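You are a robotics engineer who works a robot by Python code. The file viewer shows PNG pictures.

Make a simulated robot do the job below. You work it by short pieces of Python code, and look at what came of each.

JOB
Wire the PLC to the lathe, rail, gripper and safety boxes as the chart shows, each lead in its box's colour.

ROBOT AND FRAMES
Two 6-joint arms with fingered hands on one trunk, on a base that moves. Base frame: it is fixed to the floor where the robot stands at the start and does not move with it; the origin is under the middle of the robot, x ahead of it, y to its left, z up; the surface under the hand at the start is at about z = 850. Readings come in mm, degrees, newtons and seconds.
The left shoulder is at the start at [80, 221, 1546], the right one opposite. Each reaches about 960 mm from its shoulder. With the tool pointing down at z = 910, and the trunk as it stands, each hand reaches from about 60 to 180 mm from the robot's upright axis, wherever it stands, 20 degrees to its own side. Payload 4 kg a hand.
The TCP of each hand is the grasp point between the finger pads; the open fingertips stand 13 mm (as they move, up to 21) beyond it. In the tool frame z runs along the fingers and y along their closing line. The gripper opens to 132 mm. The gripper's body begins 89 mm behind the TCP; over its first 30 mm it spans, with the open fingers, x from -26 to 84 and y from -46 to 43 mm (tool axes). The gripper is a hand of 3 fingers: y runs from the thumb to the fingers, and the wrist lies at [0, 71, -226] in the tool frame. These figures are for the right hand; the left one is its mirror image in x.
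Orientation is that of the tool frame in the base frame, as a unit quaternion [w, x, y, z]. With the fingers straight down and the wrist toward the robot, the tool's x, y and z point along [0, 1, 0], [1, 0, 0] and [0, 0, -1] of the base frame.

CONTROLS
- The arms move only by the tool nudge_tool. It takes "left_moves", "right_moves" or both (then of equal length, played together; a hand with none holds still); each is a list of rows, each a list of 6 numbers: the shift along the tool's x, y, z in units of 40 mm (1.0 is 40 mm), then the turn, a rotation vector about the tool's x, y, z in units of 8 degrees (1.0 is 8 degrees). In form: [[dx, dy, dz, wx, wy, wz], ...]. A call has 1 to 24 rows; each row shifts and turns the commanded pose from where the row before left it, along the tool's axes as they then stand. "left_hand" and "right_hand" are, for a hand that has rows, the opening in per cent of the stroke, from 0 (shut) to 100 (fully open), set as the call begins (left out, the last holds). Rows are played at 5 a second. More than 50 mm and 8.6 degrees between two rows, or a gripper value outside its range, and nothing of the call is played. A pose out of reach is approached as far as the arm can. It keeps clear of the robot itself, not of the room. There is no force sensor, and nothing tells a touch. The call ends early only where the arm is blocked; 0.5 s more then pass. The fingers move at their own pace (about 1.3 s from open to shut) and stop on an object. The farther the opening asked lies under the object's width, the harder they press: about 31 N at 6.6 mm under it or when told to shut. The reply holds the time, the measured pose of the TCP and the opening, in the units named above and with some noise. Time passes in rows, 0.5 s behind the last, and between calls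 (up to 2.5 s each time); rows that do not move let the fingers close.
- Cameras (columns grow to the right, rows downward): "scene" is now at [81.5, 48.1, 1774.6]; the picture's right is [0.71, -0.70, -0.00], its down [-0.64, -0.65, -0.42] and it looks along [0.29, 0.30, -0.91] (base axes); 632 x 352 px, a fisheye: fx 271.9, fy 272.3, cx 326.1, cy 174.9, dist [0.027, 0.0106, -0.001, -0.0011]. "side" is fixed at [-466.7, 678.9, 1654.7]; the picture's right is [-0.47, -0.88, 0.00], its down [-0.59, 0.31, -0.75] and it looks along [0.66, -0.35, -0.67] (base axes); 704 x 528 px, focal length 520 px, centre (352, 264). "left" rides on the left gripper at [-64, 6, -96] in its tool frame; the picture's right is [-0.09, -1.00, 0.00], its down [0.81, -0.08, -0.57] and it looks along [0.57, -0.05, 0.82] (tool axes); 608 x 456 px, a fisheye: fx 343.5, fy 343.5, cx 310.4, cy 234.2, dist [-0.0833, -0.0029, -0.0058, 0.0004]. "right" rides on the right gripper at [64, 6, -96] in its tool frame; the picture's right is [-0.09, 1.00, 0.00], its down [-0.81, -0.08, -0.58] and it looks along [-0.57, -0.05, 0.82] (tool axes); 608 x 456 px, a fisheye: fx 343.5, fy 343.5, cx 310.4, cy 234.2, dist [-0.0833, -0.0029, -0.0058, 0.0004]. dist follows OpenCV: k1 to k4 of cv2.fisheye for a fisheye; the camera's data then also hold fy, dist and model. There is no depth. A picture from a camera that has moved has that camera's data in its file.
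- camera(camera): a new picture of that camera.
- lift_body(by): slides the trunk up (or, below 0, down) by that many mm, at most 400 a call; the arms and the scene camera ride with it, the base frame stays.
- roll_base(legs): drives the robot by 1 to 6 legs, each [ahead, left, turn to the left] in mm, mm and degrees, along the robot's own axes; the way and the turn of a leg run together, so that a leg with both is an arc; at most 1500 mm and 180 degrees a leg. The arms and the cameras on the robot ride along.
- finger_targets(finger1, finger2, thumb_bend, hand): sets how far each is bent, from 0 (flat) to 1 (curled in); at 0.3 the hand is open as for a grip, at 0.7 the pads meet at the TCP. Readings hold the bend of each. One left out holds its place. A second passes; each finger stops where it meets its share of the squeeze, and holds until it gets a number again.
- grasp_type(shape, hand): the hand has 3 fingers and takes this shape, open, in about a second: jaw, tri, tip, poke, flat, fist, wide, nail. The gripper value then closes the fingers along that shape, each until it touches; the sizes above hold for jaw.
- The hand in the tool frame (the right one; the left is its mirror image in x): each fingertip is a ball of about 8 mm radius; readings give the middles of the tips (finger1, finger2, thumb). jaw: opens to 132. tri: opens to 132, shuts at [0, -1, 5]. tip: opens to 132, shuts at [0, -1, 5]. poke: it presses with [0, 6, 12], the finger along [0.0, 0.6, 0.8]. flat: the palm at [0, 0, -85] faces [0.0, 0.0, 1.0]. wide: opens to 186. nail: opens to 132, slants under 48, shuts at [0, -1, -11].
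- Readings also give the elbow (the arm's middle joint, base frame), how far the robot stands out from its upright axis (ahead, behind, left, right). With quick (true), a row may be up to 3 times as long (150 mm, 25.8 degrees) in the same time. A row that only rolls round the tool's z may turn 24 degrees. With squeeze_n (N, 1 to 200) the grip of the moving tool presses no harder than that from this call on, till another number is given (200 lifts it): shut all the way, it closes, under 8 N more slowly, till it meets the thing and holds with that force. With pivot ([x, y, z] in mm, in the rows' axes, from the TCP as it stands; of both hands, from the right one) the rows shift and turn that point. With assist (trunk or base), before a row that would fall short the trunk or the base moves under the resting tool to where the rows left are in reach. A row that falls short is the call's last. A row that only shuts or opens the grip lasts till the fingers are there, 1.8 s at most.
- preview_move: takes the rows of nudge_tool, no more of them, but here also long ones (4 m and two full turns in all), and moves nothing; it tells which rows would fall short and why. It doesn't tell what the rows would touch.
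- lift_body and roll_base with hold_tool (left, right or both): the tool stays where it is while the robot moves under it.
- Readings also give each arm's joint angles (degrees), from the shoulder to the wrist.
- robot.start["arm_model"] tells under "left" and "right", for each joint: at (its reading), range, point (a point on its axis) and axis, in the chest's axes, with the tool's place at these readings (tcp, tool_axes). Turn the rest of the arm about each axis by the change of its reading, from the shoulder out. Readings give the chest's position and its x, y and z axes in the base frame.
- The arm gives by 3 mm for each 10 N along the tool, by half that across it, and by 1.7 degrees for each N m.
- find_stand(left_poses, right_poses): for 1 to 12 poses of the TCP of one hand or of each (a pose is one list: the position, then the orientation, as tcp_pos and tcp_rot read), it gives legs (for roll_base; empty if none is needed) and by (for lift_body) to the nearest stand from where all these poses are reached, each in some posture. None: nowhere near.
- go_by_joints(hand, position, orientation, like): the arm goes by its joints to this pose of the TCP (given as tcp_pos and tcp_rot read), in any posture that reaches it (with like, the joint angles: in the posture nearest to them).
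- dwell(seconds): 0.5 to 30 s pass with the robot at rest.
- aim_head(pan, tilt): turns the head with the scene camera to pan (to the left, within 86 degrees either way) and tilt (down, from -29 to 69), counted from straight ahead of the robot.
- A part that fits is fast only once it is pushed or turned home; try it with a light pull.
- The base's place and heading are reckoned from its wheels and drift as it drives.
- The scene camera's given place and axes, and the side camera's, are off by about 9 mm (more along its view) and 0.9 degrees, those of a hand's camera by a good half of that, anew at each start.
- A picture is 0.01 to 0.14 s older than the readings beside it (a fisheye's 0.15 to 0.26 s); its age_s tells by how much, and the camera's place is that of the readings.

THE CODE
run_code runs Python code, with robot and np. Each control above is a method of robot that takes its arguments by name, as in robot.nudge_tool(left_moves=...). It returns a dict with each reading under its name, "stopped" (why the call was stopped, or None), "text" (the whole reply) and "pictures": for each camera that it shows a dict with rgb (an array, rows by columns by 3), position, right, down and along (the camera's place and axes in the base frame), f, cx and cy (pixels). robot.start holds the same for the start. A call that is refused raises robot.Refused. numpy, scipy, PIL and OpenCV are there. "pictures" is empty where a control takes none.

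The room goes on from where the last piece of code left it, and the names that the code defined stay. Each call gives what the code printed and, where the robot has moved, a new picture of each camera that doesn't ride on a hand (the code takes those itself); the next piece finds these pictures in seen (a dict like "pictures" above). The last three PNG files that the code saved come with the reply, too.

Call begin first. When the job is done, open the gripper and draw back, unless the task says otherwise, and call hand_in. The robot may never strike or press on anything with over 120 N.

Request:
begin()

```text
The code runs in /workdir/runs/start0.
clock: 0.0
left_tcp_pos: [606.0, 221.5, 988.6]
left_tcp_rot: [0.175, 0.685, 0.685, 0.174]
left_grip_width: 131.8
left_shape: jaw
left_bend: [0.3, 0.3, 0.3]
left_fingertips: [[-12.5, 73.5, 5.2], [11.9, 73.7, 4.8], [0.0, -75.2, 4.2]]
left_joint angles: [0.0, 14.9, 0.0, 86.2, 0.0, -112.4, 0.0]
left_elbow: [216.2, 221.7, 1193.7]
right_tcp_pos: [591.7, 21.2, 985.7]
right_tcp_rot: [0.0, 0.707, 0.707, -0.001]
right_grip_width: 131.6
right_shape: jaw
right_bend: [0.3, 0.3, 0.3]
right_fingertips: [[12.0, 74.6, 4.8], [-12.5, 74.2, 4.2], [-0.4, -74.9, 4.7]]
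right_joint angles: [-22.6, 46.7, 0.0, 32.3, 15.9, -115.8, 24.8]
right_elbow: [356.6, -106.0, 1317.4]
trunk travel left (down, up): [-798.0, 42.0]
robot x, y, heading: [3.1, -1.5, -0.3]
stands out: [728.0, 290.0, 294.0, 313.0]
chest position: [5.4, 1.3, 1546.0]
chest axes: [[1.0, 0.0, -0.0031], [0.0, 1.0, -0.0007], [0.0031, 0.0007, 1.0]]
head pan, tilt: [45.5, 65.3]
at 0 s; pictures: scene, side
```

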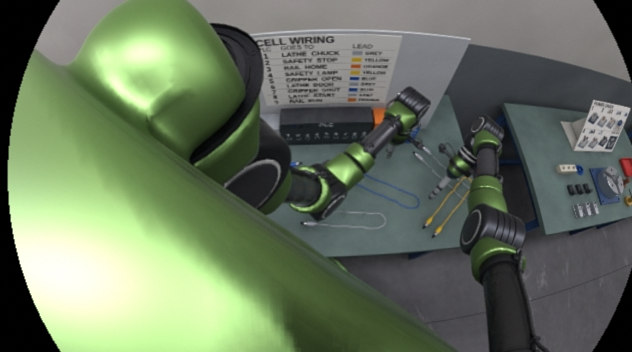

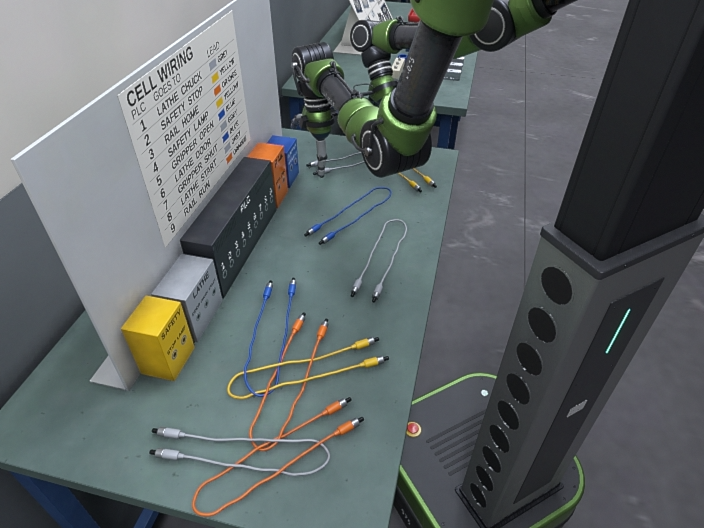

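```python
import numpy as np, cv2, json
from PIL import Image
print(robot.start.keys())
for k,v in robot.start.items():
    if k not in('pictures','text'): print(k,v)
for k,p in robot.start['pictures'].items():
    print(k,{a:b for a,b in p.items() if a!='rgb'})
def save(p,name,scale=2,crop=None):
    im=p['rgb'] if isinstance(p,dict) else p
    im=np.asarray(im).astype(np.uint8)
    if crop: im=im[crop[1]:crop[3],crop[0]:crop[2]]
    im=cv2.resize(im,None,fx=scale,fy=scale,interpolation=cv2.INTER_CUBIC)
    Image.fromarray(im).save(name)
save(robot.start['pictures']['side'],'side.png',2)
r=robot.camera(camera='left'); print(r.keys()); save(r['pictures']['left'],'l.png',2)
r=robot.camera(camera='right'); save(r['pictures']['right'],'r.png',2)
print({a:b for a,b in r['pictures']['right'].items() if a!='rgb'})
```

```text
dict_keys(['stopped', 'text', 'clock', 'left_tcp_pos', 'left_tcp_rot', 'left_grip_width', 'left_shape', 'left_bend', 'left_fingertips', 'left_joint angles', 'left_elbow', 'right_tcp_pos', 'right_tcp_rot', 'right_grip_width', 'right_shape', 'right_bend', 'right_fingertips', 'right_joint angles', 'right_elbow', 'trunk travel left (down, up)', 'robot x, y, heading', 'stands out', 'chest position', 'chest axes', 'head pan, tilt', 'pictures', 'arm_model'])
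stopped None
clock 0.0
left_tcp_pos [606.0, 221.5, 988.6]
left_tcp_rot [0.175, 0.685, 0.685, 0.174]
left_grip_width 131.8
left_shape jaw
left_bend [0.3, 0.3, 0.3]
left_fingertips [[-12.5, 73.5, 5.2], [11.9, 73.7, 4.8], [0.0, -75.2, 4.2]]
left_joint angles [0.0, 14.9, 0.0, 86.2, 0.0, -112.4, 0.0]
left_elbow [216.2, 221.7, 1193.7]
right_tcp_pos [591.7, 21.2, 985.7]
right_tcp_rot [0.0, 0.707, 0.707, -0.001]
right_grip_width 131.6
right_shape jaw
right_bend [0.3, 0.3, 0.3]
right_fingertips [[12.0, 74.6, 4.8], [-12.5, 74.2, 4.2], [-0.4, -74.9, 4.7]]
right_joint angles [-22.6, 46.7, 0.0, 32.3, 15.9, -115.8, 24.8]
right_elbow [356.6, -106.0, 1317.4]
trunk travel left (down, up) [-798.0, 42.0]
robot x, y, heading [3.1, -1.5, -0.3]
stands out [728.0, 290.0, 294.0, 313.0]
chest position [5.4, 1.3, 1546.0]
chest axes [[1.0, 0.0, -0.0031], [0.0, 1.0, -0.0007], [0.0031, 0.0007, 1.0]]
head pan, tilt [45.5, 65.3]
arm_model {'left': {'at': [0.0, 14.93, 0.0, 86.19, 0.0, -112.35, 0.0], 'range': [[-107.0, 107.0], [-66.0, 124.0], [0.0, 0.0], [2.0, 147.0], [-164.0, 164.0], [-115.0, 115.0], [-172.0, 172.0]], 'point': [[74.8, 219.7, 104.1], [75.2, 219.7, 0.5], [104.5, 219.8, -108.1], [209.6, 220.0, -351.6], [324.3, 220.0, -367.4], [552.4, 220.0, -321.8], [539.0, 220.0, -390.5]], 'axis': [[-0.0031, -0.0007, 1.0], [0.0, -1.0, -0.0007], [0.0, 0.0, 0.0], [0.0, -1.0, -0.0007], [-0.9806, 0.0001, -0.196], [0.0, -1.0, -0.0008], [0.1916, -0.0007, 0.9815]], 'slides': [False, False, False, False, False, False, False], 'tcp': [599.7, 220.1, -553.4], 'tool_axes': [[0.0, 1.0, 0.0008], [0.875, -0.0004, 0.4841], [0.4841, 0.0007, -0.875]]}, 'right': {'at': [-22.6, 46.7, 0.0, 32.3, 15.87, -115.78, 24.75], 'range': [[-107.0, 107.0], [-66.0, 124.0], [0.0, 0.0], [2.0, 147.0], [-164.0, 164.0], [-115.0, 115.0], [-172.0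, 172.0]], 'point': [[74.8, -222.0, 103.8], [75.2, -221.9, 0.2], [151.0, -190.4, -76.7], [351.9, -106.9, -228.4], [444.6, -68.4, -286.2], [655.5, 19.4, -329.9], [610.7, 19.4, -383.7]], 'axis': [[0.0031, 0.0007, -1.0], [0.3843, -0.9232, 0.0005], [0.0, 0.0, 0.0], [0.3843, -0.9232, 0.0005], [0.9069, 0.3773, -0.1877], [0.3223, -0.9079, -0.2681], [-0.639, 0.0004, -0.7692]], 'slides': [False, False, False, False, False, False, False], 'tcp': [585.9, 19.5, -555.8], 'tool_axes': [[-0.0002, 1.0, 0.0006], [1.0, 0.0002, 0.005], [0.005, 0.0006, -1.0]]}}
scene {'position': array([  81.5,   48.1, 1774.6]), 'right': array([ 0.7138, -0.7003, -0.0017]), 'down': array([-0.6375, -0.6488, -0.4155]), 'along': array([ 0.2899,  0.2977, -0.9096]), 'f': 271.9, 'cx': 326.1, 'cy': 174.9, 'fy': 272.3, 'dist': array([ 0.027 ,  0.0106, -0.001 , -0.0011]), 'model': 'fisheye', 'age_s': 0.196}
right {'position': array([ 598.4,   85.6, 1082.1]), 'right': array([ 9.957e-01, -9.220e-02, -9.000e-04]), 'down': array([-0.0749, -0.814 ,  0.576 ]), 'along': array([-0.0538, -0.5735, -0.8174]), 'f': 343.5, 'cx': 310.4, 'cy': 234.2, 'fy': 343.5, 'dist': array([-0.0833, -0.0029, -0.0058,  0.0004]), 'model': 'fisheye', 'age_s': 0.21}
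left {'position': array([ 564.4,  158.7, 1073.5]), 'right': array([-0.8741, -0.0926, -0.4769]), 'down': array([-0.3415,  0.8152,  0.4677]), 'along': array([ 0.3454,  0.5717, -0.7442]), 'f': 343.5, 'cx': 310.4, 'cy': 234.2, 'fy': 343.5, 'dist': array([-0.0833, -0.0029, -0.0058,  0.0004]), 'model': 'fisheye', 'age_s': 0.21}
side {'position': array([-466.7,  678.9, 1654.7]), 'right': array([-0.4671, -0.8842,  0.    ]), 'down': array([-0.5889,  0.3111, -0.746 ]), 'along': array([ 0.6596, -0.3484, -0.666 ]), 'f': 520.0, 'cx': 352.0, 'cy': 264.0, 'age_s': 0.118}
dict_keys(['stopped', 'text', 'taken', 'pictures'])
{'position': array([ 598.4,   85.6, 1082.1]), 'right': array([ 9.957e-01, -9.220e-02, -9.000e-04]), 'down': array([-0.0749, -0.814 ,  0.576 ]), 'along': array([-0.0538, -0.5735, -0.8174]), 'f': 343.5, 'cx': 310.4, 'cy': 234.2, 'fy': 343.5, 'dist': array([-0.0833, -0.0029, -0.0058,  0.0004]), 'model': 'fisheye', 'age_s': 0.21}
at 0 s; pictures: side.png, l.png, r.png
```

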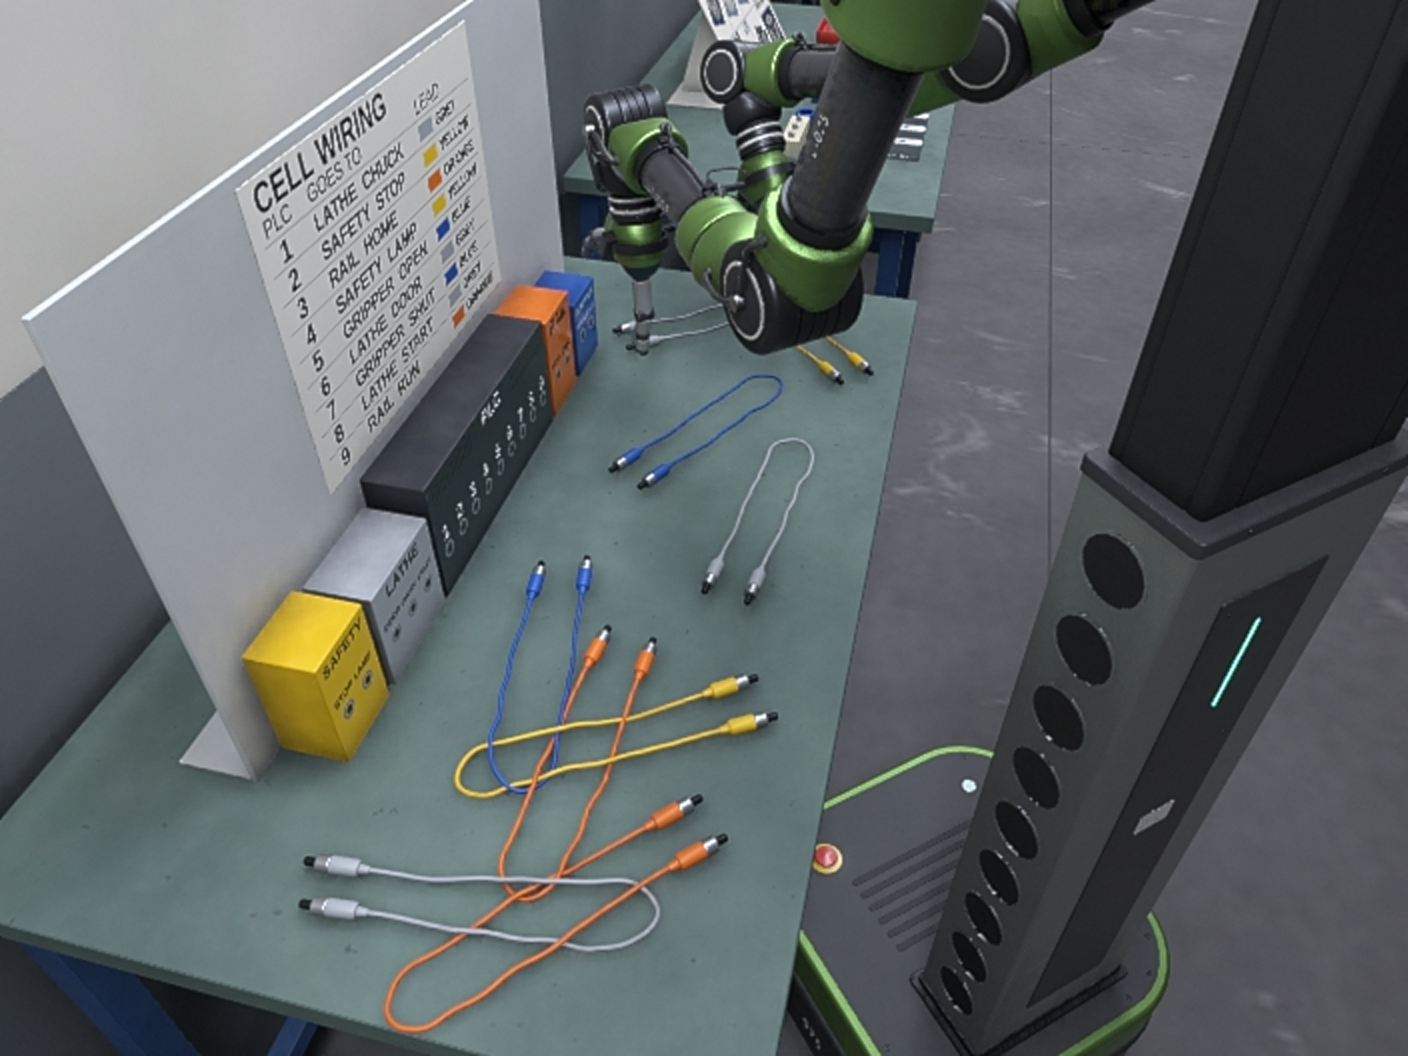

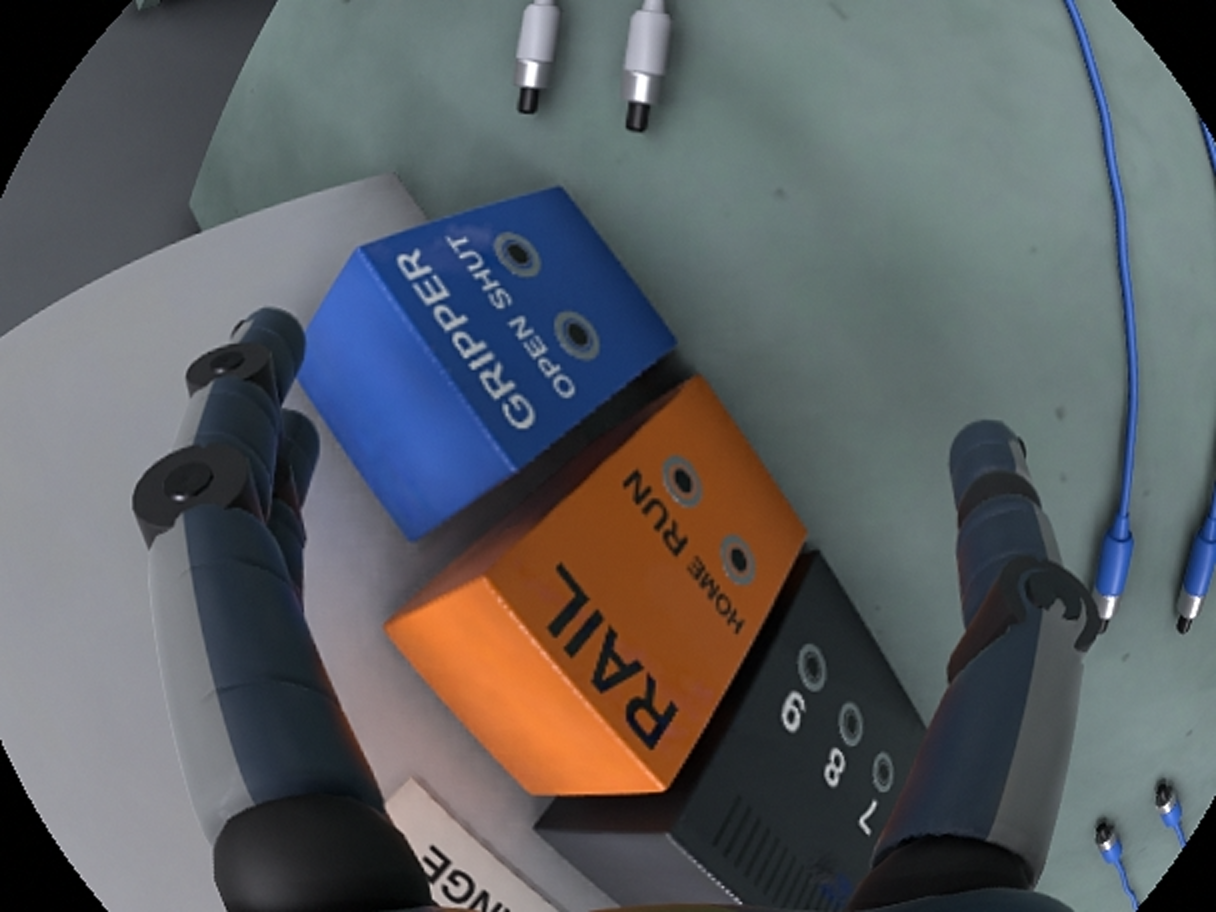

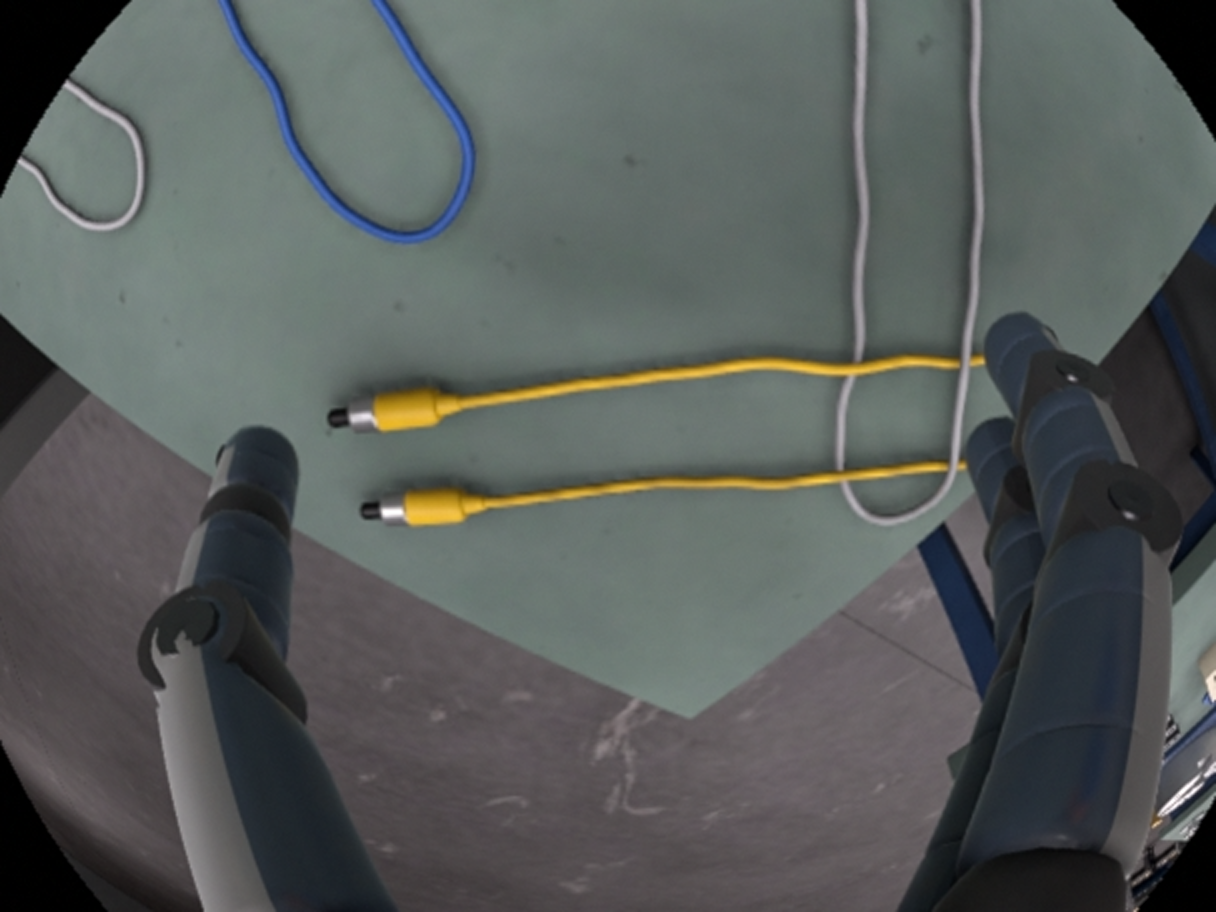

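```python
from scipy.spatial.transform import Rotation as Rot
def q2R(q): return Rot.from_quat([q[1],q[2],q[3],q[0]]).as_matrix()
def R2q(R):
    q=Rot.from_matrix(R).as_quat(); return [q[3],q[0],q[1],q[2]]
def camR(p): return np.array([p['right'],p['down'],p['along']],float)  # rows
def proj(p,X):
    X=np.asarray(X,float); c=(X-p['position'])@camR(p).T
    if p.get('model')=='fisheye':
        r=np.hypot(c[...,0],c[...,1]); th=np.arctan2(r,c[...,2]); k=p['dist']
        td=th*(1+k[0]*th**2+k[1]*th**4+k[2]*th**6+k[3]*th**8)
        s=td/np.maximum(r,1e-9)
        uv=np.stack([p['cx']+p['f']*c[...,0]*s,p['cy']+p['fy']*c[...,1]*s],-1)
        uv[th>1.45]=-1e4
        return uv
    z=np.where(c[...,2]>1,c[...,2],1e-6)
    return np.stack([p['cx']+p['f']*c[...,0]/z,p['cy']+p['f']*c[...,1]/z],-1)
def rayc(p,uv):
    uv=np.asarray(uv,float)
    x=(uv[...,0]-p['cx'])/p['f']; y=(uv[...,1]-p['cy'])/p.get('fy',p['f'])
    if p.get('model')=='fisheye':
        td=np.hypot(x,y); th=td.copy(); k=p['dist']
        for i in range(20):
            f=th*(1+k[0]*th**2+k[1]*th**4+k[2]*th**6+k[3]*th**8)-td
            df=1+3*k[0]*th**2+5*k[1]*th**4+7*k[2]*th**6+9*k[3]*th**8
            th=th-f/df
        s=np.sin(th)/np.maximum(td,1e-9)
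        d=np.stack([x*s,y*s,np.cos(th)],-1)
    else:
        d=np.stack([x,y,np.ones_like(x)],-1); d/=np.linalg.norm(d,axis=-1,keepdims=True)
    return d
def ray(p,uv): return rayc(p,uv)@camR(p)
def onz(p,uv,z=850):
    d=ray(p,uv); t=(z-p['position'][2])/d[...,2]
    return p['position']+d*t[...,None]
def onplane(p,uv,P0,n):
    d=ray(p,uv); t=((np.array(P0)-p['position'])@n)/(d@n)
    return p['position']+d*np.asarray(t)[...,None]
def tri(obs):
    A=np.zeros((3,3));b=np.zeros(3)
    for p,uv in obs:
        d=ray(p,uv);M=np.eye(3)-np.outer(d,d);A+=M;b+=M@p['position']
    X=np.linalg.solve(A,b)
    return X,[np.round(proj(p,X[None])[0]-np.array(uv),1) for p,uv in obs]
def rect(p,O,ex,ey,w,h,s):
    # picture of the plane: pixel (i,j) -> O+ex*i/s+ey*j/s
    J,I=np.mgrid[0:int(h*s),0:int(w*s)]
    X=np.array(O,float)+I[...,None]/s*np.array(ex)+J[...,None]/s*np.array(ey)
    uv=proj(p,X).astype(np.float32)
    return cv2.remap(np.asarray(p['rgb']).astype(np.uint8),uv[...,0],uv[...,1],cv2.INTER_CUBIC)
S0=robot.start['pictures']['side']; C0=robot.start['pictures']['scene']
L0=robot.camera(camera='left')['pictures']['left']; R0=robot.camera(camera='right')['pictures']['right']
np.set_printoptions(precision=2,suppress=True,linewidth=150)
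for n,uv in dict(fr=(916,302),fl=(783,1050),bl=(0,925),safety_fl=(348,759),safety_fr=(388,695),lathe_fr=(443,597),plc_fr=(553,418)).items():
    print(n,onz(S0,np.array(uv)/2))
print('corner R',onz(R0,(345,359)),onz(R0,(0,158)),onz(R0,(550,180)))
for uv in [(558,186),(677,345),(702,374),(806,535),(815,550),(925,720)]: print(onz(L0,np.array(uv)/2))
im=rect(S0,(1100,1100,850),(0,-1,0),(-1,0,0),1500,1400,0.8); Image.fromarray(im).save('top.png')
```

```text
fr [ 638.98 -273.29  850.  ]
fl [-212.6   478.26  850.  ]
bl [168.91 991.12 850.  ]
safety_fl [199.63 701.51 850.  ]
safety_fr [257.28 648.4  850.  ]
lathe_fr [363.03 559.84 850.  ]
plc_fr [615.71 332.23 850.  ]
corner R [ 607.77 -264.95  850.  ] [233.93  63.65 850.  ] [813.9  -35.67 850.  ]
[708.57 212.57 850.  ]
[650.55 265.44 850.  ]
[638.74 274.   850.  ]
[582.43 327.64 850.  ]
[576.79 333.14 850.  ]
[492.54 405.48 850.  ]
at 0 s; pictures: top.png
```

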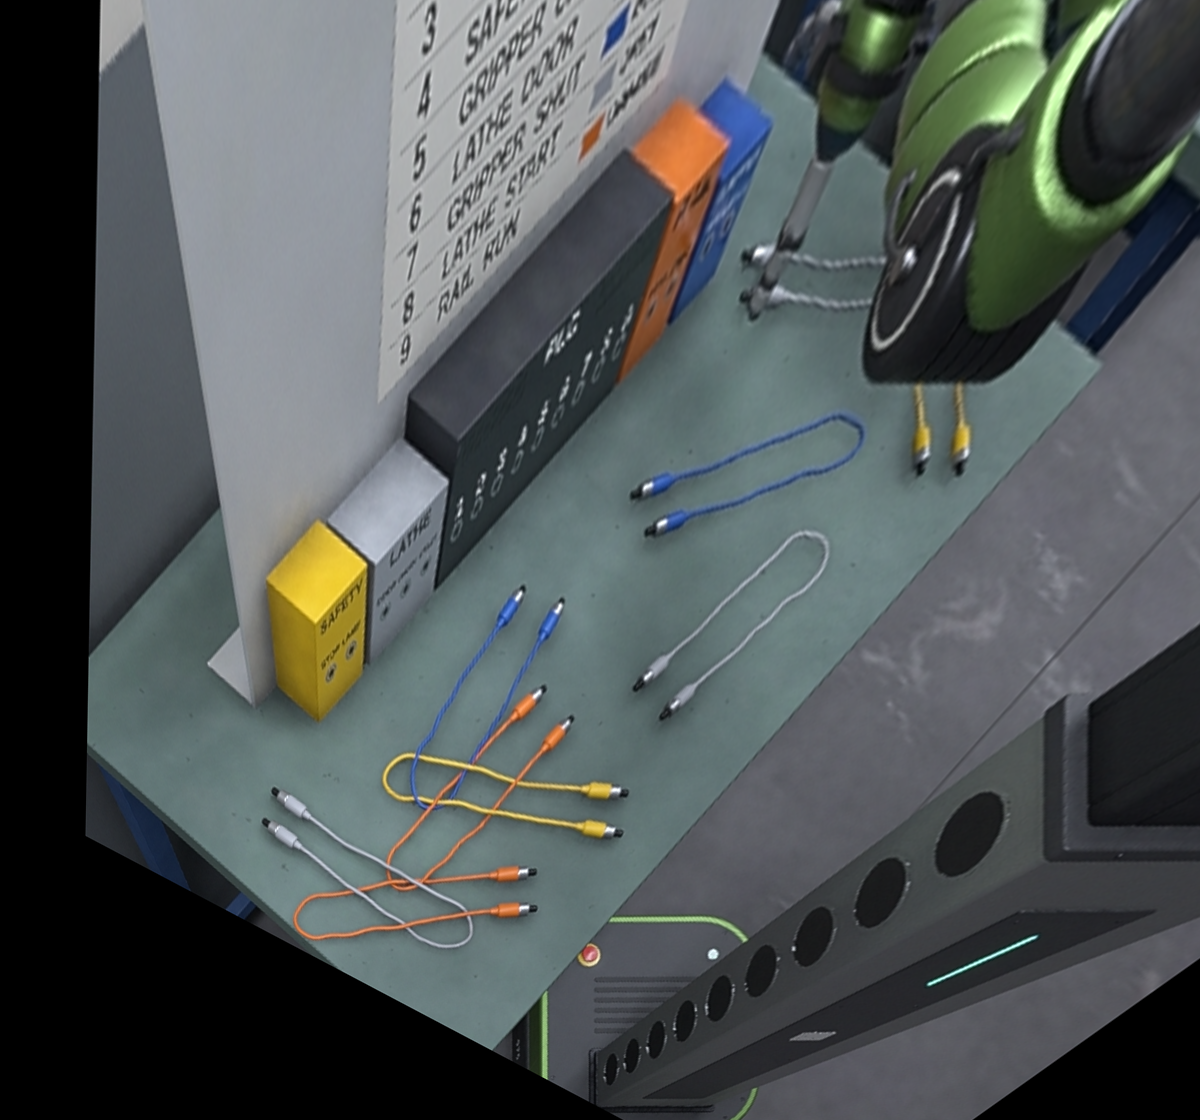

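```python
import time, os
print(os.cpu_count())
AM=robot.start['arm_model']
def fk(h,q,full=False):
    m=AM[h]; R=np.eye(3); t=np.zeros(3); pts=[];axs=[]
    for i in range(7):
        a=np.array(m['axis'][i],float); p=np.array(m['point'][i],float)
        pts.append(R@p+t); axs.append(R@a)
        if i==2: continue
        a=a/np.linalg.norm(a)
        Ri=Rot.from_rotvec(a*np.radians(q[i]-m['at'][i])).as_matrix()
        t=R@(p-Ri@p)+t; R=R@Ri
    T=R@np.array(m['tcp'])+t; A=R@np.array(m['tool_axes']).T
    return (T,A,np.array(pts),np.array(axs)) if full else (T,A)
for h in ('left','right'):
    T,A,P,X=fk(h,[0,0,0,0,0,0,0],True); print(h,T,'\n',A,'\n',P,'\n',X)
print(onz(S0,(500,515),330),onz(S0,(415,428),330), onz(S0,(480,375),330))
t=time.time(); r=robot.dwell(seconds=0.5); print(time.time()-t); print(r['text'])
```

```text
2
left [ 168.97  220.33 -934.41] 
 [[ 0.    0.76  0.65]
 [ 1.   -0.    0.  ]
 [ 0.    0.65 -0.76]] 
 [[  74.8   219.7   104.1 ]
 [  75.2   219.7     0.5 ]
 [  75.53  219.8  -111.98]
 [ 114.35  220.02 -374.34]
 [  76.72  220.08 -483.84]
 [  77.47  220.28 -716.45]
 [  77.71  220.27 -786.45]] 
 [[-0. -0.  1.]
 [ 0. -1. -0.]
 [ 0.  0.  0.]
 [-0. -1. -0.]
 [-0. -0.  1.]
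 [-0. -1. -0.]
 [-0. -0.  1.]]
right [ 168.89 -221.32 -934.76] 
 [[ 0.    0.76  0.65]
 [ 1.   -0.    0.  ]
 [ 0.    0.65 -0.76]] 
 [[  74.8  -222.    103.8 ]
 [  75.2  -221.93    0.2 ]
 [  75.53 -221.86 -112.28]
 [ 114.33 -221.71 -374.65]
 [  76.74 -221.68 -484.21]
 [  77.41 -221.49 -716.8 ]
 [  77.54 -221.42 -786.81]] 
 [[ 0.  0. -1.]
 [ 0. -1. -0.]
 [ 0.  0.  0.]
 [ 0. -1. -0.]
 [ 0.  0. -1.]
 [ 0. -1. -0.]
 [ 0.  0. -1.]]
[-153.76   98.08  330.  ] [146.62 153.58 330.  ] [ 205.75 -123.14  330.  ]
0.5984296798706055
clock: 0.5
left_tcp_pos: [606.5, 221.6, 988.6]
left_tcp_rot: [0.174, 0.685, 0.686, 0.173]
left_grip_width: 131.8
left_shape: jaw
left_bend: [0.3, 0.3, 0.3]
left_fingertips: [[-12.5, 73.5, 5.2], [11.9, 73.7, 4.8], [0.0, -75.2, 4.2]]
left_joint angles: [0.0, 15.0, 0.0, 86.1, 0.0, -112.4, 0.0]
left_elbow: [215.4, 223.3, 1192.8]
right_tcp_pos: [591.6, 21.7, 985.4]
right_tcp_rot: [0.0, 0.707, 0.707, -0.002]
right_grip_width: 131.6
right_shape: jaw
right_bend: [0.3, 0.3, 0.3]
right_fingertips: [[12.0, 74.6, 4.8], [-12.5, 74.2, 4.2], [-0.4, -74.9, 4.7]]
right_joint angles: [-22.6, 46.9, 0.0, 31.8, 15.9, -115.6, 24.7]
right_elbow: [359.7, -107.3, 1318.3]
trunk travel left (down, up): [-798.0, 42.0]
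robot x, y, heading: [3.1, -1.5, -0.3]
stands out: [728.0, 290.0, 294.0, 313.0]
chest position: [5.5, 1.3, 1546.0]
chest axes: [[1.0, 0.0, -0.0032], [0.0, 1.0, -0.0007], [0.0032, 0.0007, 1.0]]
head pan, tilt: [45.5, 65.3]
at 1 s; pictures: scene, side
```

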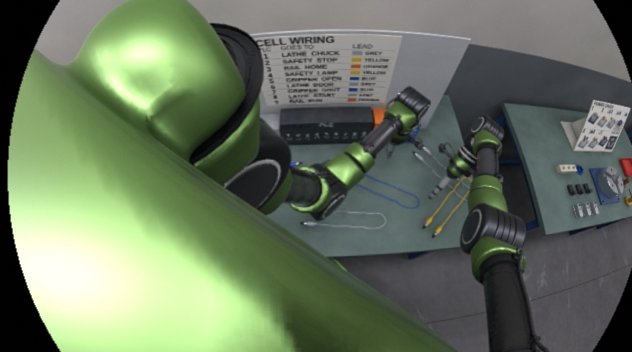

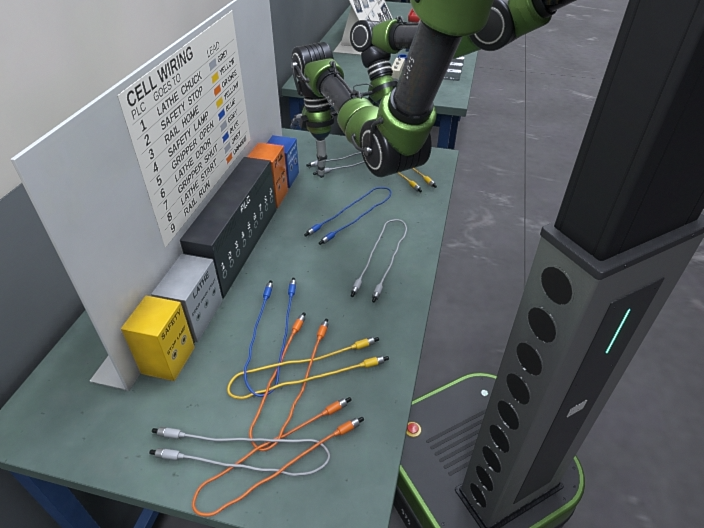

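```python
def Rz(a): c,s=np.cos(a),np.sin(a); return np.array([[c,-s,0],[s,c,0],[0,0,1]])
def Ry(a): c,s=np.cos(a),np.sin(a); return np.array([[c,0,s],[0,1,0],[-s,0,c]])
def Rx(a): c,s=np.cos(a),np.sin(a); return np.array([[1,0,0],[0,c,-s],[0,s,c]])
KM={}
for h in ('left','right'):
    T,A,P,X=fk(h,[0]*7,True)
    KM[h]=dict(S=P[1],up=(P[3]-P[1])[[0,2]],fo=(P[5]-P[3])[[0,2]],A0=A,wt=A.T@(P[5]-T),sg=1 if h=='left' else -1)
    print(KM[h])
LIM=np.array(AM['left']['range'])
def wrap(a): return (a+180)%360-180
def ik(h,T,A):
    # chest frame; returns list of (margin,q)
    k=KM[h]; W=T+A@k['wt']; d=W-k['S']; out=[]
    a=np.linalg.norm(k['up']); b=np.linalg.norm(k['fo'])
    au=np.arctan2(k['up'][0],-k['up'][1]); af=np.arctan2(k['fo'][0],-k['fo'][1])
    for s1 in (1,-1):
        yaw=np.arctan2(s1*d[1],s1*d[0]); r=s1*np.hypot(d[0],d[1]); D=np.hypot(r,d[2])
        c=(D*D-a*a-b*b)/(2*a*b)
        if abs(c)>1: continue
        e=np.arccos(c); q4=e-af+au
        q2=np.arctan2(r,-d[2])-np.arctan2(b*np.sin(e),a+b*np.cos(e))-au
        M=(Rz(yaw)@Ry(-(q2+q4))).T@A@k['A0'].T
        for s6 in (1,-1):
            be=s6*np.arccos(np.clip(M[2,2],-1,1))
            al=np.arctan2(s6*M[1,2],s6*M[0,2]); ga=np.arctan2(s6*M[2,1],-s6*M[2,0])
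            q=wrap(np.degrees([k['sg']*yaw,q2,0,q4,k['sg']*al,-be,k['sg']*ga]))
            m=np.minimum(q-LIM[:,0],LIM[:,1]-q); m[2]=99; m[3]=min(m[3],np.degrees(e)-5)
            out.append((m.min(),q))
    out.sort(key=lambda x:-x[0]); return out
def chest(r): return np.array(r['chest position']),np.array(r['chest axes']).T
cp,cA=chest(r)
for h in ('left','right'):
    print(ik(h,cA.T@(np.array(r[h+'_tcp_pos'])-cp),cA.T@q2R(r[h+'_tcp_rot']))[:2], r[h+'_joint angles'])
def toolR(h,head,pitch=0,roll=0):
    # head: heading (deg) in which the plug's tip points; pitch>0: fingers slant toward the tip (hand leans back)
    f=np.array([np.cos(np.radians(head)),np.sin(np.radians(head)),0]); z=np.array([0,0,-1.])
    p=np.radians(pitch); f,z=f*np.cos(p)-z*np.sin(p), z*np.cos(p)+f*np.sin(p)
    x=f if h=='left' else -f
    R=np.stack([x,np.cross(z,x),z],1)
    return R@Rx(np.radians(roll))
for cz in (1546,1450,1350):
  print('chest z',cz)
  for (x,y) in [(600,-370),(600,0),(600,280),(450,-400),(450,-200),(450,0),(450,200),(300,-400),(300,-200),(300,0),(300,200)]:
    row=[]
    for hd in range(-180,180,30):
        s=ik('right',np.array([x,y,865.-cz]),toolR('right',hd))
        row.append('%4d'%s[0][0] if s else '   x')
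    print((x,y),''.join(row))
```

```text
{'S': array([ 75.2, 219.7,   0.5]), 'up': array([  39.15, -374.84]), 'fo': array([ -36.87, -342.11]), 'A0': array([[ 0.  ,  0.76,  0.65],
       [ 1.  , -0.  ,  0.  ],
       [ 0.  ,  0.65, -0.76]]), 'wt': array([   0.09,   70.73, -225.55]), 'sg': 1}
{'S': array([  75.2 , -221.93,    0.2 ]), 'up': array([  39.12, -374.85]), 'fo': array([ -36.92, -342.15]), 'A0': array([[ 0.  ,  0.76,  0.65],
       [ 1.  , -0.  ,  0.  ],
       [ 0.  ,  0.65, -0.76]]), 'wt': array([  -0.02,   70.73, -225.55]), 'sg': -1}
[(np.float64(2.836499061649974), array([   0.15,   15.63,    0.  ,   84.94,    0.08, -112.16,   -0.06])), (np.float64(-15.91596531850621), array([   0.15,   15.63,    0.  ,   84.94, -179.92,  112.16,  179.94]))] [0.0, 15.0, 0.0, 86.1, 0.0, -112.4, 0.0]
[(np.float64(1.4258274149163412), array([ -22.63,   48.88,    0.  ,   27.54,   15.57, -113.57,   24.1 ])), (np.float64(-0.4319948114076624), array([ -22.63,   48.88,    0.  ,   27.54, -164.43,  113.57, -155.9 ]))] [-22.6, 46.9, 0.0, 31.8, 15.9, -115.6, 24.7]
chest z 1546
(600, -370)    x   x   x   x   x   x  23  36  17  20  36  22
(600, 0)   13   x   x   x   x   x   x   x  23  32   5  29
(600, 280)    x   x   x   x   x   x   x   x   x   x   x   x
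(450, -400)   12   2  -1   0   9  23  41  44   0  33  47  28
(450, -200)   25  10   0  -4  -2   7  22  40  44  -2  35  45
(450, 0)   45  27  12   3   0   3  12  26  44  39  -6  38
(450, 200)   30  13   x   x   x   x   x   x   6  27  25  13
(300, -400)    2  -6  -7  -1  10  27  46  32   8  45  35  16
(300, -200)   24   8  -2  -7  -5   3  17  37  36   5  34  39
(300, 0)   49  31  13   0  -6  -6   0  14  32  49  19  20
(300, 200)   36  48  30  17  10   9  10  16  28  37  39  -4
chest z 1450
(600, -370)   13   3   0   0   4  14  29  46  11  13  45  29
(600, 0)   36  20  12   x   x   x  15  27  43  23   2  40
(600, 280)    x   x   x   x   x   x   x   x   x   x   x   x
(450, -400)   -1 -13 -19 -16  -5  10  28  36  -1  25  34  15
(450, -200)   13  -3 -16 -21 -18  -6   9  28  35  -3  27  32
(450, 0)   32  14  -2 -13 -18 -13  -2  13  31  31  -7  30
(450, 200)   45  33  18   9   x   x   8  15  29  45  17   8
(300, -400)  -11 -21 -23 -16  -2  14  29  24   5  27  23   4
(300, -200)   12  -5 -17 -23 -20 -10   5  24  21   2  21  23
(300, 0)   32  19   0 -13 -22 -22 -13   1  19  31  13  14
(300, 200)   28  34  17   1  -9 -13 -10   0  15  32  32  -5
chest z 1350
(600, -370)    0 -12 -20 -20 -12   1  17  32   7   9  31  16
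(600, 0)   23   7  -6 -14 -16 -11   0  14  30  17   0  32
(600, 280)    x   x   x   x   x   x   x   x   x   x  12  16
(450, -400)  -13 -28 -35 -31 -18  -1  15  28  -2  19  20   3
(450, -200)    1 -16 -30 -37 -33 -19  -2  15  24  -4  21  18
(450, 0)   19   2 -14 -28 -34 -28 -15   1  18  24  -7  23
(450, 200)   35  20   4  -8 -16 -17 -11   1  16  32  12   5
(300, -400)  -24 -37 -40 -31 -15   2  14  11   2  12  10  -8
(300, -200)    0 -18 -33 -40 -36 -24  -7   9   5   0   5   8
(300, 0)   17   6 -11 -27 -38 -38 -27 -11   6  17   9  10
(300, 200)   22  21   5 -11 -24 -30 -25 -13   2  19  25  -5
at 1 s; pictures: none, as the robot has not moved
```

```python
ST=dict(r)
def upd(r):
    global ST
    if 'left_tcp_pos' in r: ST={**ST,**{k:v for k,v in r.items() if k!='pictures'}}
    if r.get('stopped'): print('STOPPED:',r['stopped'])
    return r
def pose(h): return np.array(ST[h+'_tcp_pos'],float),q2R(ST[h+'_tcp_rot'])
def rows_for(P,R,way,step=35,astep=7):
    rows=[]
    for (P1,R1) in way:
        P1=np.array(P1,float); rv=Rot.from_matrix(R.T@R1).as_rotvec()
        n=int(max(1,np.ceil(np.linalg.norm(P1-P)/step),np.ceil(np.degrees(np.linalg.norm(rv))/astep)))
        dP=(P1-P)/n; dR=Rot.from_rotvec(rv/n).as_matrix()
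        for i in range(n):
            rows.append([float(x) for x in list(R.T@dP/40)+list(np.degrees(rv/n)/8)]); P=P+dP; R=R@dR
    return rows
def ikw(h,P,R,st=None):
    cp,cA=chest(st or ST); return ik(h,cA.T@(np.array(P,float)-cp),cA.T@R)
def prev(h,way,**k):
    rows=rows_for(*pose(h),way,**k); return robot.preview_move(**{h+'_moves':rows})['text']
def show(h):
    P,R=pose(h); f=R[:,0]*(1 if h=='left' else -1)
    print(h,'P',P,'head %.1f'%np.degrees(np.arctan2(f[1],f[0])),'z',R[:,2],'grip',ST[h+'_grip_width'],'q',ST[h+'_joint angles'])
PL,RL=pose('left');PR,RR=pose('right')
wl=[(PL+[-60,-30,15],RL),((440,170,1060),RL@Rx(np.radians(-25)))]
print(wl[-1][1][:,2],ikw('left',*wl[-1])[:1]); print(prev('left',wl))
wr=[((450,-130,1040),RR@Rx(np.radians(-40)))]
print(ikw('right',*wr[-1])[:1]); print(prev('right',wr))
```

```text
[ 0.8 -0.  -0.6] [(np.float64(16.737905829305078), array([-12.86, -23.04,   0.  , 130.26,  -2.88, -94.12,  12.39]))]
left hand would fall short: row 2 (row 2: joint 5 at its end (1 is at the shoulder); short by 24.0 mm and 0.0 degrees; another posture of the arm reaches the last pose; with assist the robot looks for a place from which the rows are in reach)
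left fingertips at the last pose, as now bent (base frame): [[486.0, 157.0, 1116.0], [486.0, 181.0, 1116.0], [397.0, 169.0, 997.0]]
[(np.float64(3.7696374374457804), array([ -18.08,  -11.75,    0.  ,  122.78,   -0.11, -111.23,   18.04]))]
right hand would fall short: row 1, 2, 3, 4, 5, 6, 7 (row 1: joint 5 at its end (1 is at the shoulder); short by 31.0 mm and 6.0 degrees; another posture of the arm reaches the last pose; with assist the robot looks for a place from which the rows are in reach)
right fingertips at the last pose, as now bent (base frame): [[508.0, -120.0, 1085.0], [508.0, -144.0, 1085.0], [393.0, -132.0, 990.0]]
at 1 s; pictures: scene, side
```

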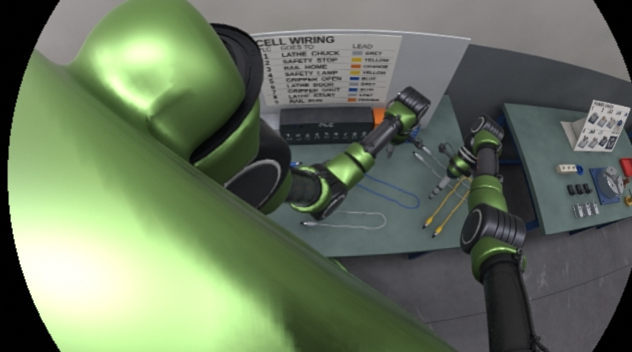

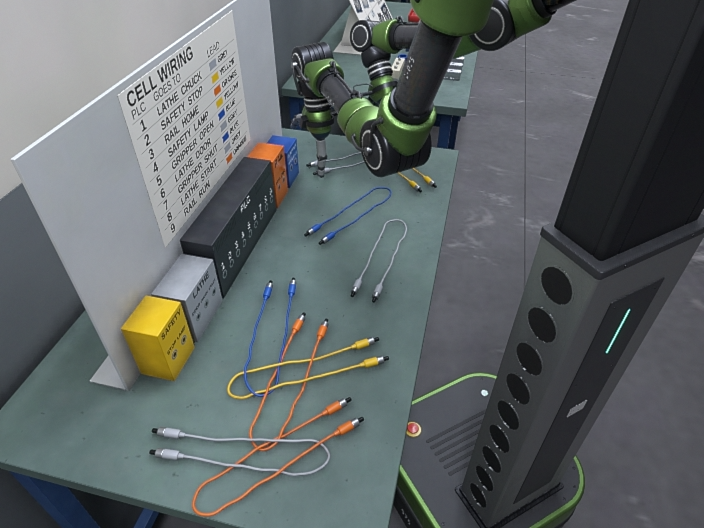

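```python
def chk(h,way,st=None,P=None,R=None,q=None,verbose=False):
    st=st or ST
    if P is None: P,R=pose(h)
    if q is None: q=np.array(st[h+'_joint angles'])
    mm=99;jump=0
    for (P1,R1) in way:
        P1=np.array(P1,float); rv=Rot.from_matrix(R.T@R1).as_rotvec()
        n=int(max(1,np.ceil(np.linalg.norm(P1-P)/15),np.ceil(np.degrees(np.linalg.norm(rv))/3)))
        for i in range(1,n+1):
            s=ikw(h,P+(P1-P)*i/n,R@Rot.from_rotvec(rv*i/n).as_matrix(),st)
            if not s: return -99,999,q
            m,q1=min(s,key=lambda x:np.abs(wrap(x[1]-q)).max())
            jump=max(jump,np.abs(q1-q).max()); q=q1; mm=min(mm,m)
            if verbose: print(round(m,1),q)
        P,R=P1,R1
    return round(float(mm),1),round(float(jump),1),q
r=upd(robot.roll_base(legs=[[-132,-150,0]])); print(r['robot x, y, heading']); show('left');show('right')
for h,tgt in (('left',(380,130,1030)),('right',(380,-300,1030))):
    P,R=pose(h)
    print(chk(h,[(P,toolR(h,0)),(tgt,toolR(h,0))]),chk(h,[(tgt,toolR(h,0))]))
```

```text
[-134.7, -153.9, -0.2]
left P [471.   66.8 989.1] head 89.8 z [ 0.48 -0.   -0.88] grip 131.8 q [0.0, 14.9, 0.0, 86.2, 0.0, -112.4, 0.0]
right P [ 457.3 -134.2  985.6] head -90.0 z [-0. -0. -1.] grip 131.6 q [-22.6, 46.8, 0.0, 32.1, 15.9, -115.7, 24.7]
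(0.3, 4.1, array([  -0.63,    9.46,    0.  ,   99.18,  -41.76, -104.52, -101.7 ])) (-3.0, 3.7, array([  -0.63,    9.46,    0.  ,   99.18,  -41.76, -104.52, -101.7 ]))
(-2.0, 7.3, array([ -18.77,   13.16,    0.  ,   94.34,  -42.56, -115.17,  -87.42])) (-16.3, 4.1, array([ -18.77,   13.16,    0.  ,   94.34,  -42.56, -115.17,  -87.42]))
at 3 s; pictures: scene, side
```

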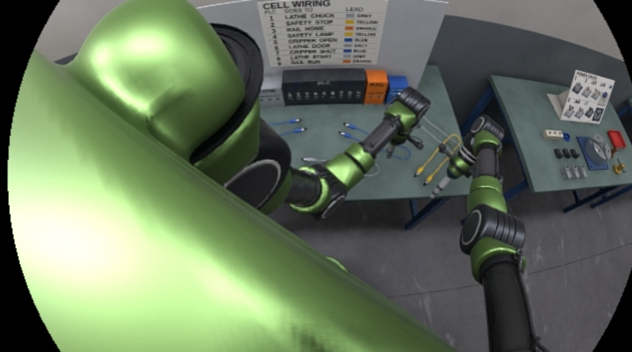

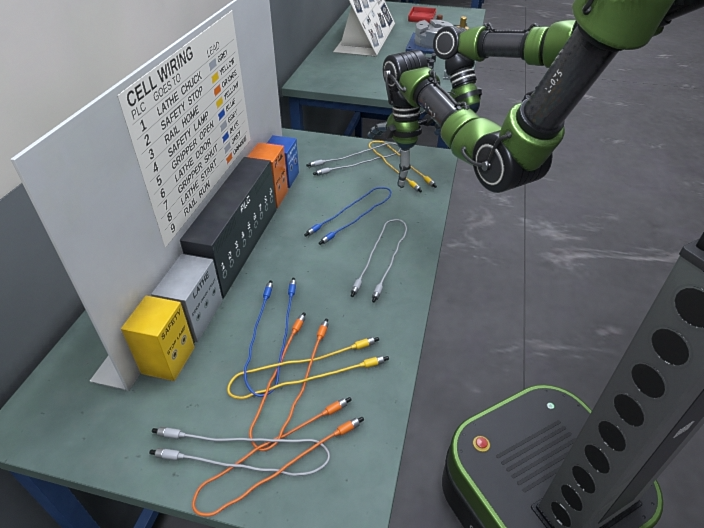

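```python
S1=seen['side']
def gbj(h,P,R,like=None):
    if like is None: like=ikw(h,P,R)[0][1]
    return upd(robot.go_by_joints(hand=h,position=[float(x) for x in P],orientation=[float(x) for x in R2q(R)],like=[float(x) for x in like]))
tr=((370,-430,1020),toolR('right',0,15)); tl=((370,130,1020),toolR('left',0,15))
print(ikw('right',*tr)[:2]); print(ikw('left',*tl)[:2])
r=gbj('right',*tr); show('right')
r=gbj('left',*tl); show('left')
r=upd(robot.roll_base(legs=[[0,0,48.8]])); print(r['text'])
r=upd(robot.aim_head(pan=0,tilt=55))
```

```text
[(np.float64(21.268013549120624), array([ -2.84,  -1.17,   0.  , 108.96, -41.  , -93.73, -89.73])), (np.float64(21.26801354912061), array([ -2.84,  -1.17,   0.  , 108.96, 139.  ,  93.73,  90.27]))]
[(np.float64(22.475746371764558), array([ -0.76,  -1.29,   0.  , 108.99, 139.6 ,  92.52,  88.92])), (np.float64(22.47574637176453), array([ -0.76,  -1.29,   0.  , 108.99, -40.4 , -92.52, -91.08]))]
right P [ 369.3 -430.1 1019.4] head -0.1 z [ 0.26 -0.   -0.96] grip 131.6 q [-2.5, -1.8, 0.0, 109.7, -40.8, -93.6, -89.7]
left P [ 368.4  130.  1019.6] head 0.2 z [ 0.26  0.   -0.97] grip 131.8 q [-1.3, -1.7, 0.0, 109.6, -40.5, -93.2, -90.7]
clock: 11.5
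left_tcp_pos: [-16.9, 412.5, 1020.2]
left_tcp_rot: [-0.054, 0.901, 0.413, 0.119]
left_grip_width: 131.8
left_shape: jaw
left_bend: [0.3, 0.3, 0.3]
left_fingertips: [[-12.5, 73.5, 5.2], [11.9, 73.7, 4.8], [0.0, -75.2, 4.2]]
left_joint angles: [-1.3, -1.7, 0.0, 109.6, -40.4, -93.2, -90.7]
left_elbow: [-229.1, 72.2, 1169.8]
right_tcp_pos: [405.0, 44.9, 1018.6]
right_tcp_rot: [0.12, -0.409, 0.903, 0.053]
right_grip_width: 131.6
right_shape: jaw
right_bend: [0.3, 0.3, 0.3]
right_fingertips: [[12.0, 74.6, 4.8], [-12.5, 74.2, 4.2], [-0.4, -74.9, 4.7]]
right_joint angles: [-2.5, -1.7, 0.0, 109.6, -40.8, -93.7, -89.7]
right_elbow: [101.0, -214.8, 1169.0]
trunk travel left (down, up): [-798.0, 42.0]
robot x, y, heading: [-136.0, -154.0, 49.1]
stands out: [527.0, 290.0, 371.0, 362.0]
chest position: [-133.3, -150.9, 1545.6]
chest axes: [[0.6579, 0.7531, -0.0017], [-0.7531, 0.6579, -0.0006], [0.0007, 0.0017, 1.0]]
head pan, tilt: [45.5, 65.3]
at 13 s; pictures: scene, side
```

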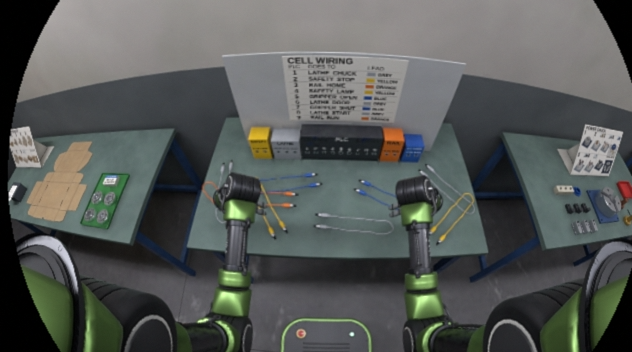

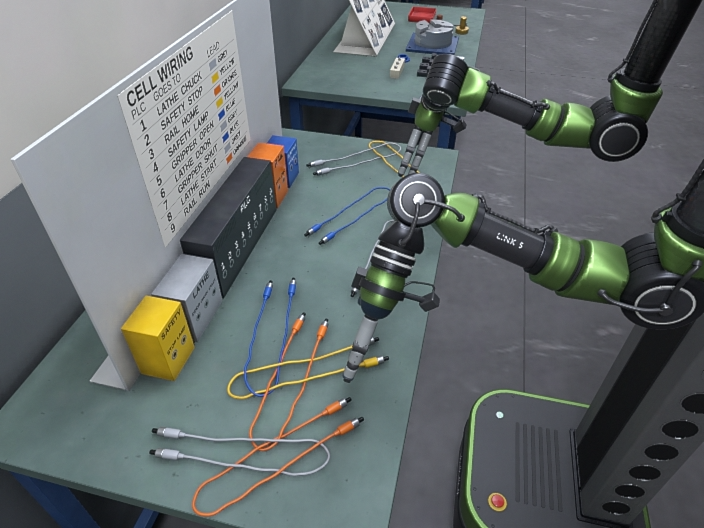

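```python
H0=48.3
def W(u,v,z): return Rz(np.radians(H0))@np.array([u,v,z],float)
def T(P): return np.asarray(P,float)@Rz(np.radians(H0))
def TR(h,head=0,pitch=0,roll=0): return toolR(h,head+H0,pitch,roll)
def show(h):
    P,R=pose(h); f=R[:,0]*(1 if h=='left' else -1)
    print(h,'UVZ',T(P),'head %.1f'%wrap(np.degrees(np.arctan2(f[1],f[0]))-H0),'z',T(R[:,2]),'grip',ST[h+'_grip_width'],'q',ST[h+'_joint angles'])
def cam(h):
    p=robot.camera(camera=h)['pictures'][h]
    if h in('left','right'):
        p['h']=h; p['P'],p['R']=pose(h)
    return p
def base():
    x,y,a=ST['robot x, y, heading']; t=T([x,y,0]); return np.array([t[0],t[1],a-H0,ST['chest position'][2]])
pl=cam('left');pr=cam('right'); save(pl,'l.png');save(pr,'r.png'); print(base()); show('left');show('right')
im=rect(S1,W(750,600,850),W(0,-1,0),W(-1,0,0),1300,600,1.1); Image.fromarray(im).save('top.png')
```

```text
[-205.45   -0.9     0.7  1545.2 ]
left UVZ [ 297.89  286.04 1020.2 ] head 0.8 z [ 0.26  0.   -0.97] grip 131.8 q [-1.3, -1.6, 0.0, 109.5, -40.5, -93.2, -90.6]
right UVZ [ 302.04 -273.46 1019.6 ] head 0.3 z [ 0.26  0.   -0.97] grip 131.6 q [-2.5, -1.8, 0.0, 109.6, -40.8, -93.6, -89.7]
at 13 s; pictures: l.png, r.png, top.png
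```

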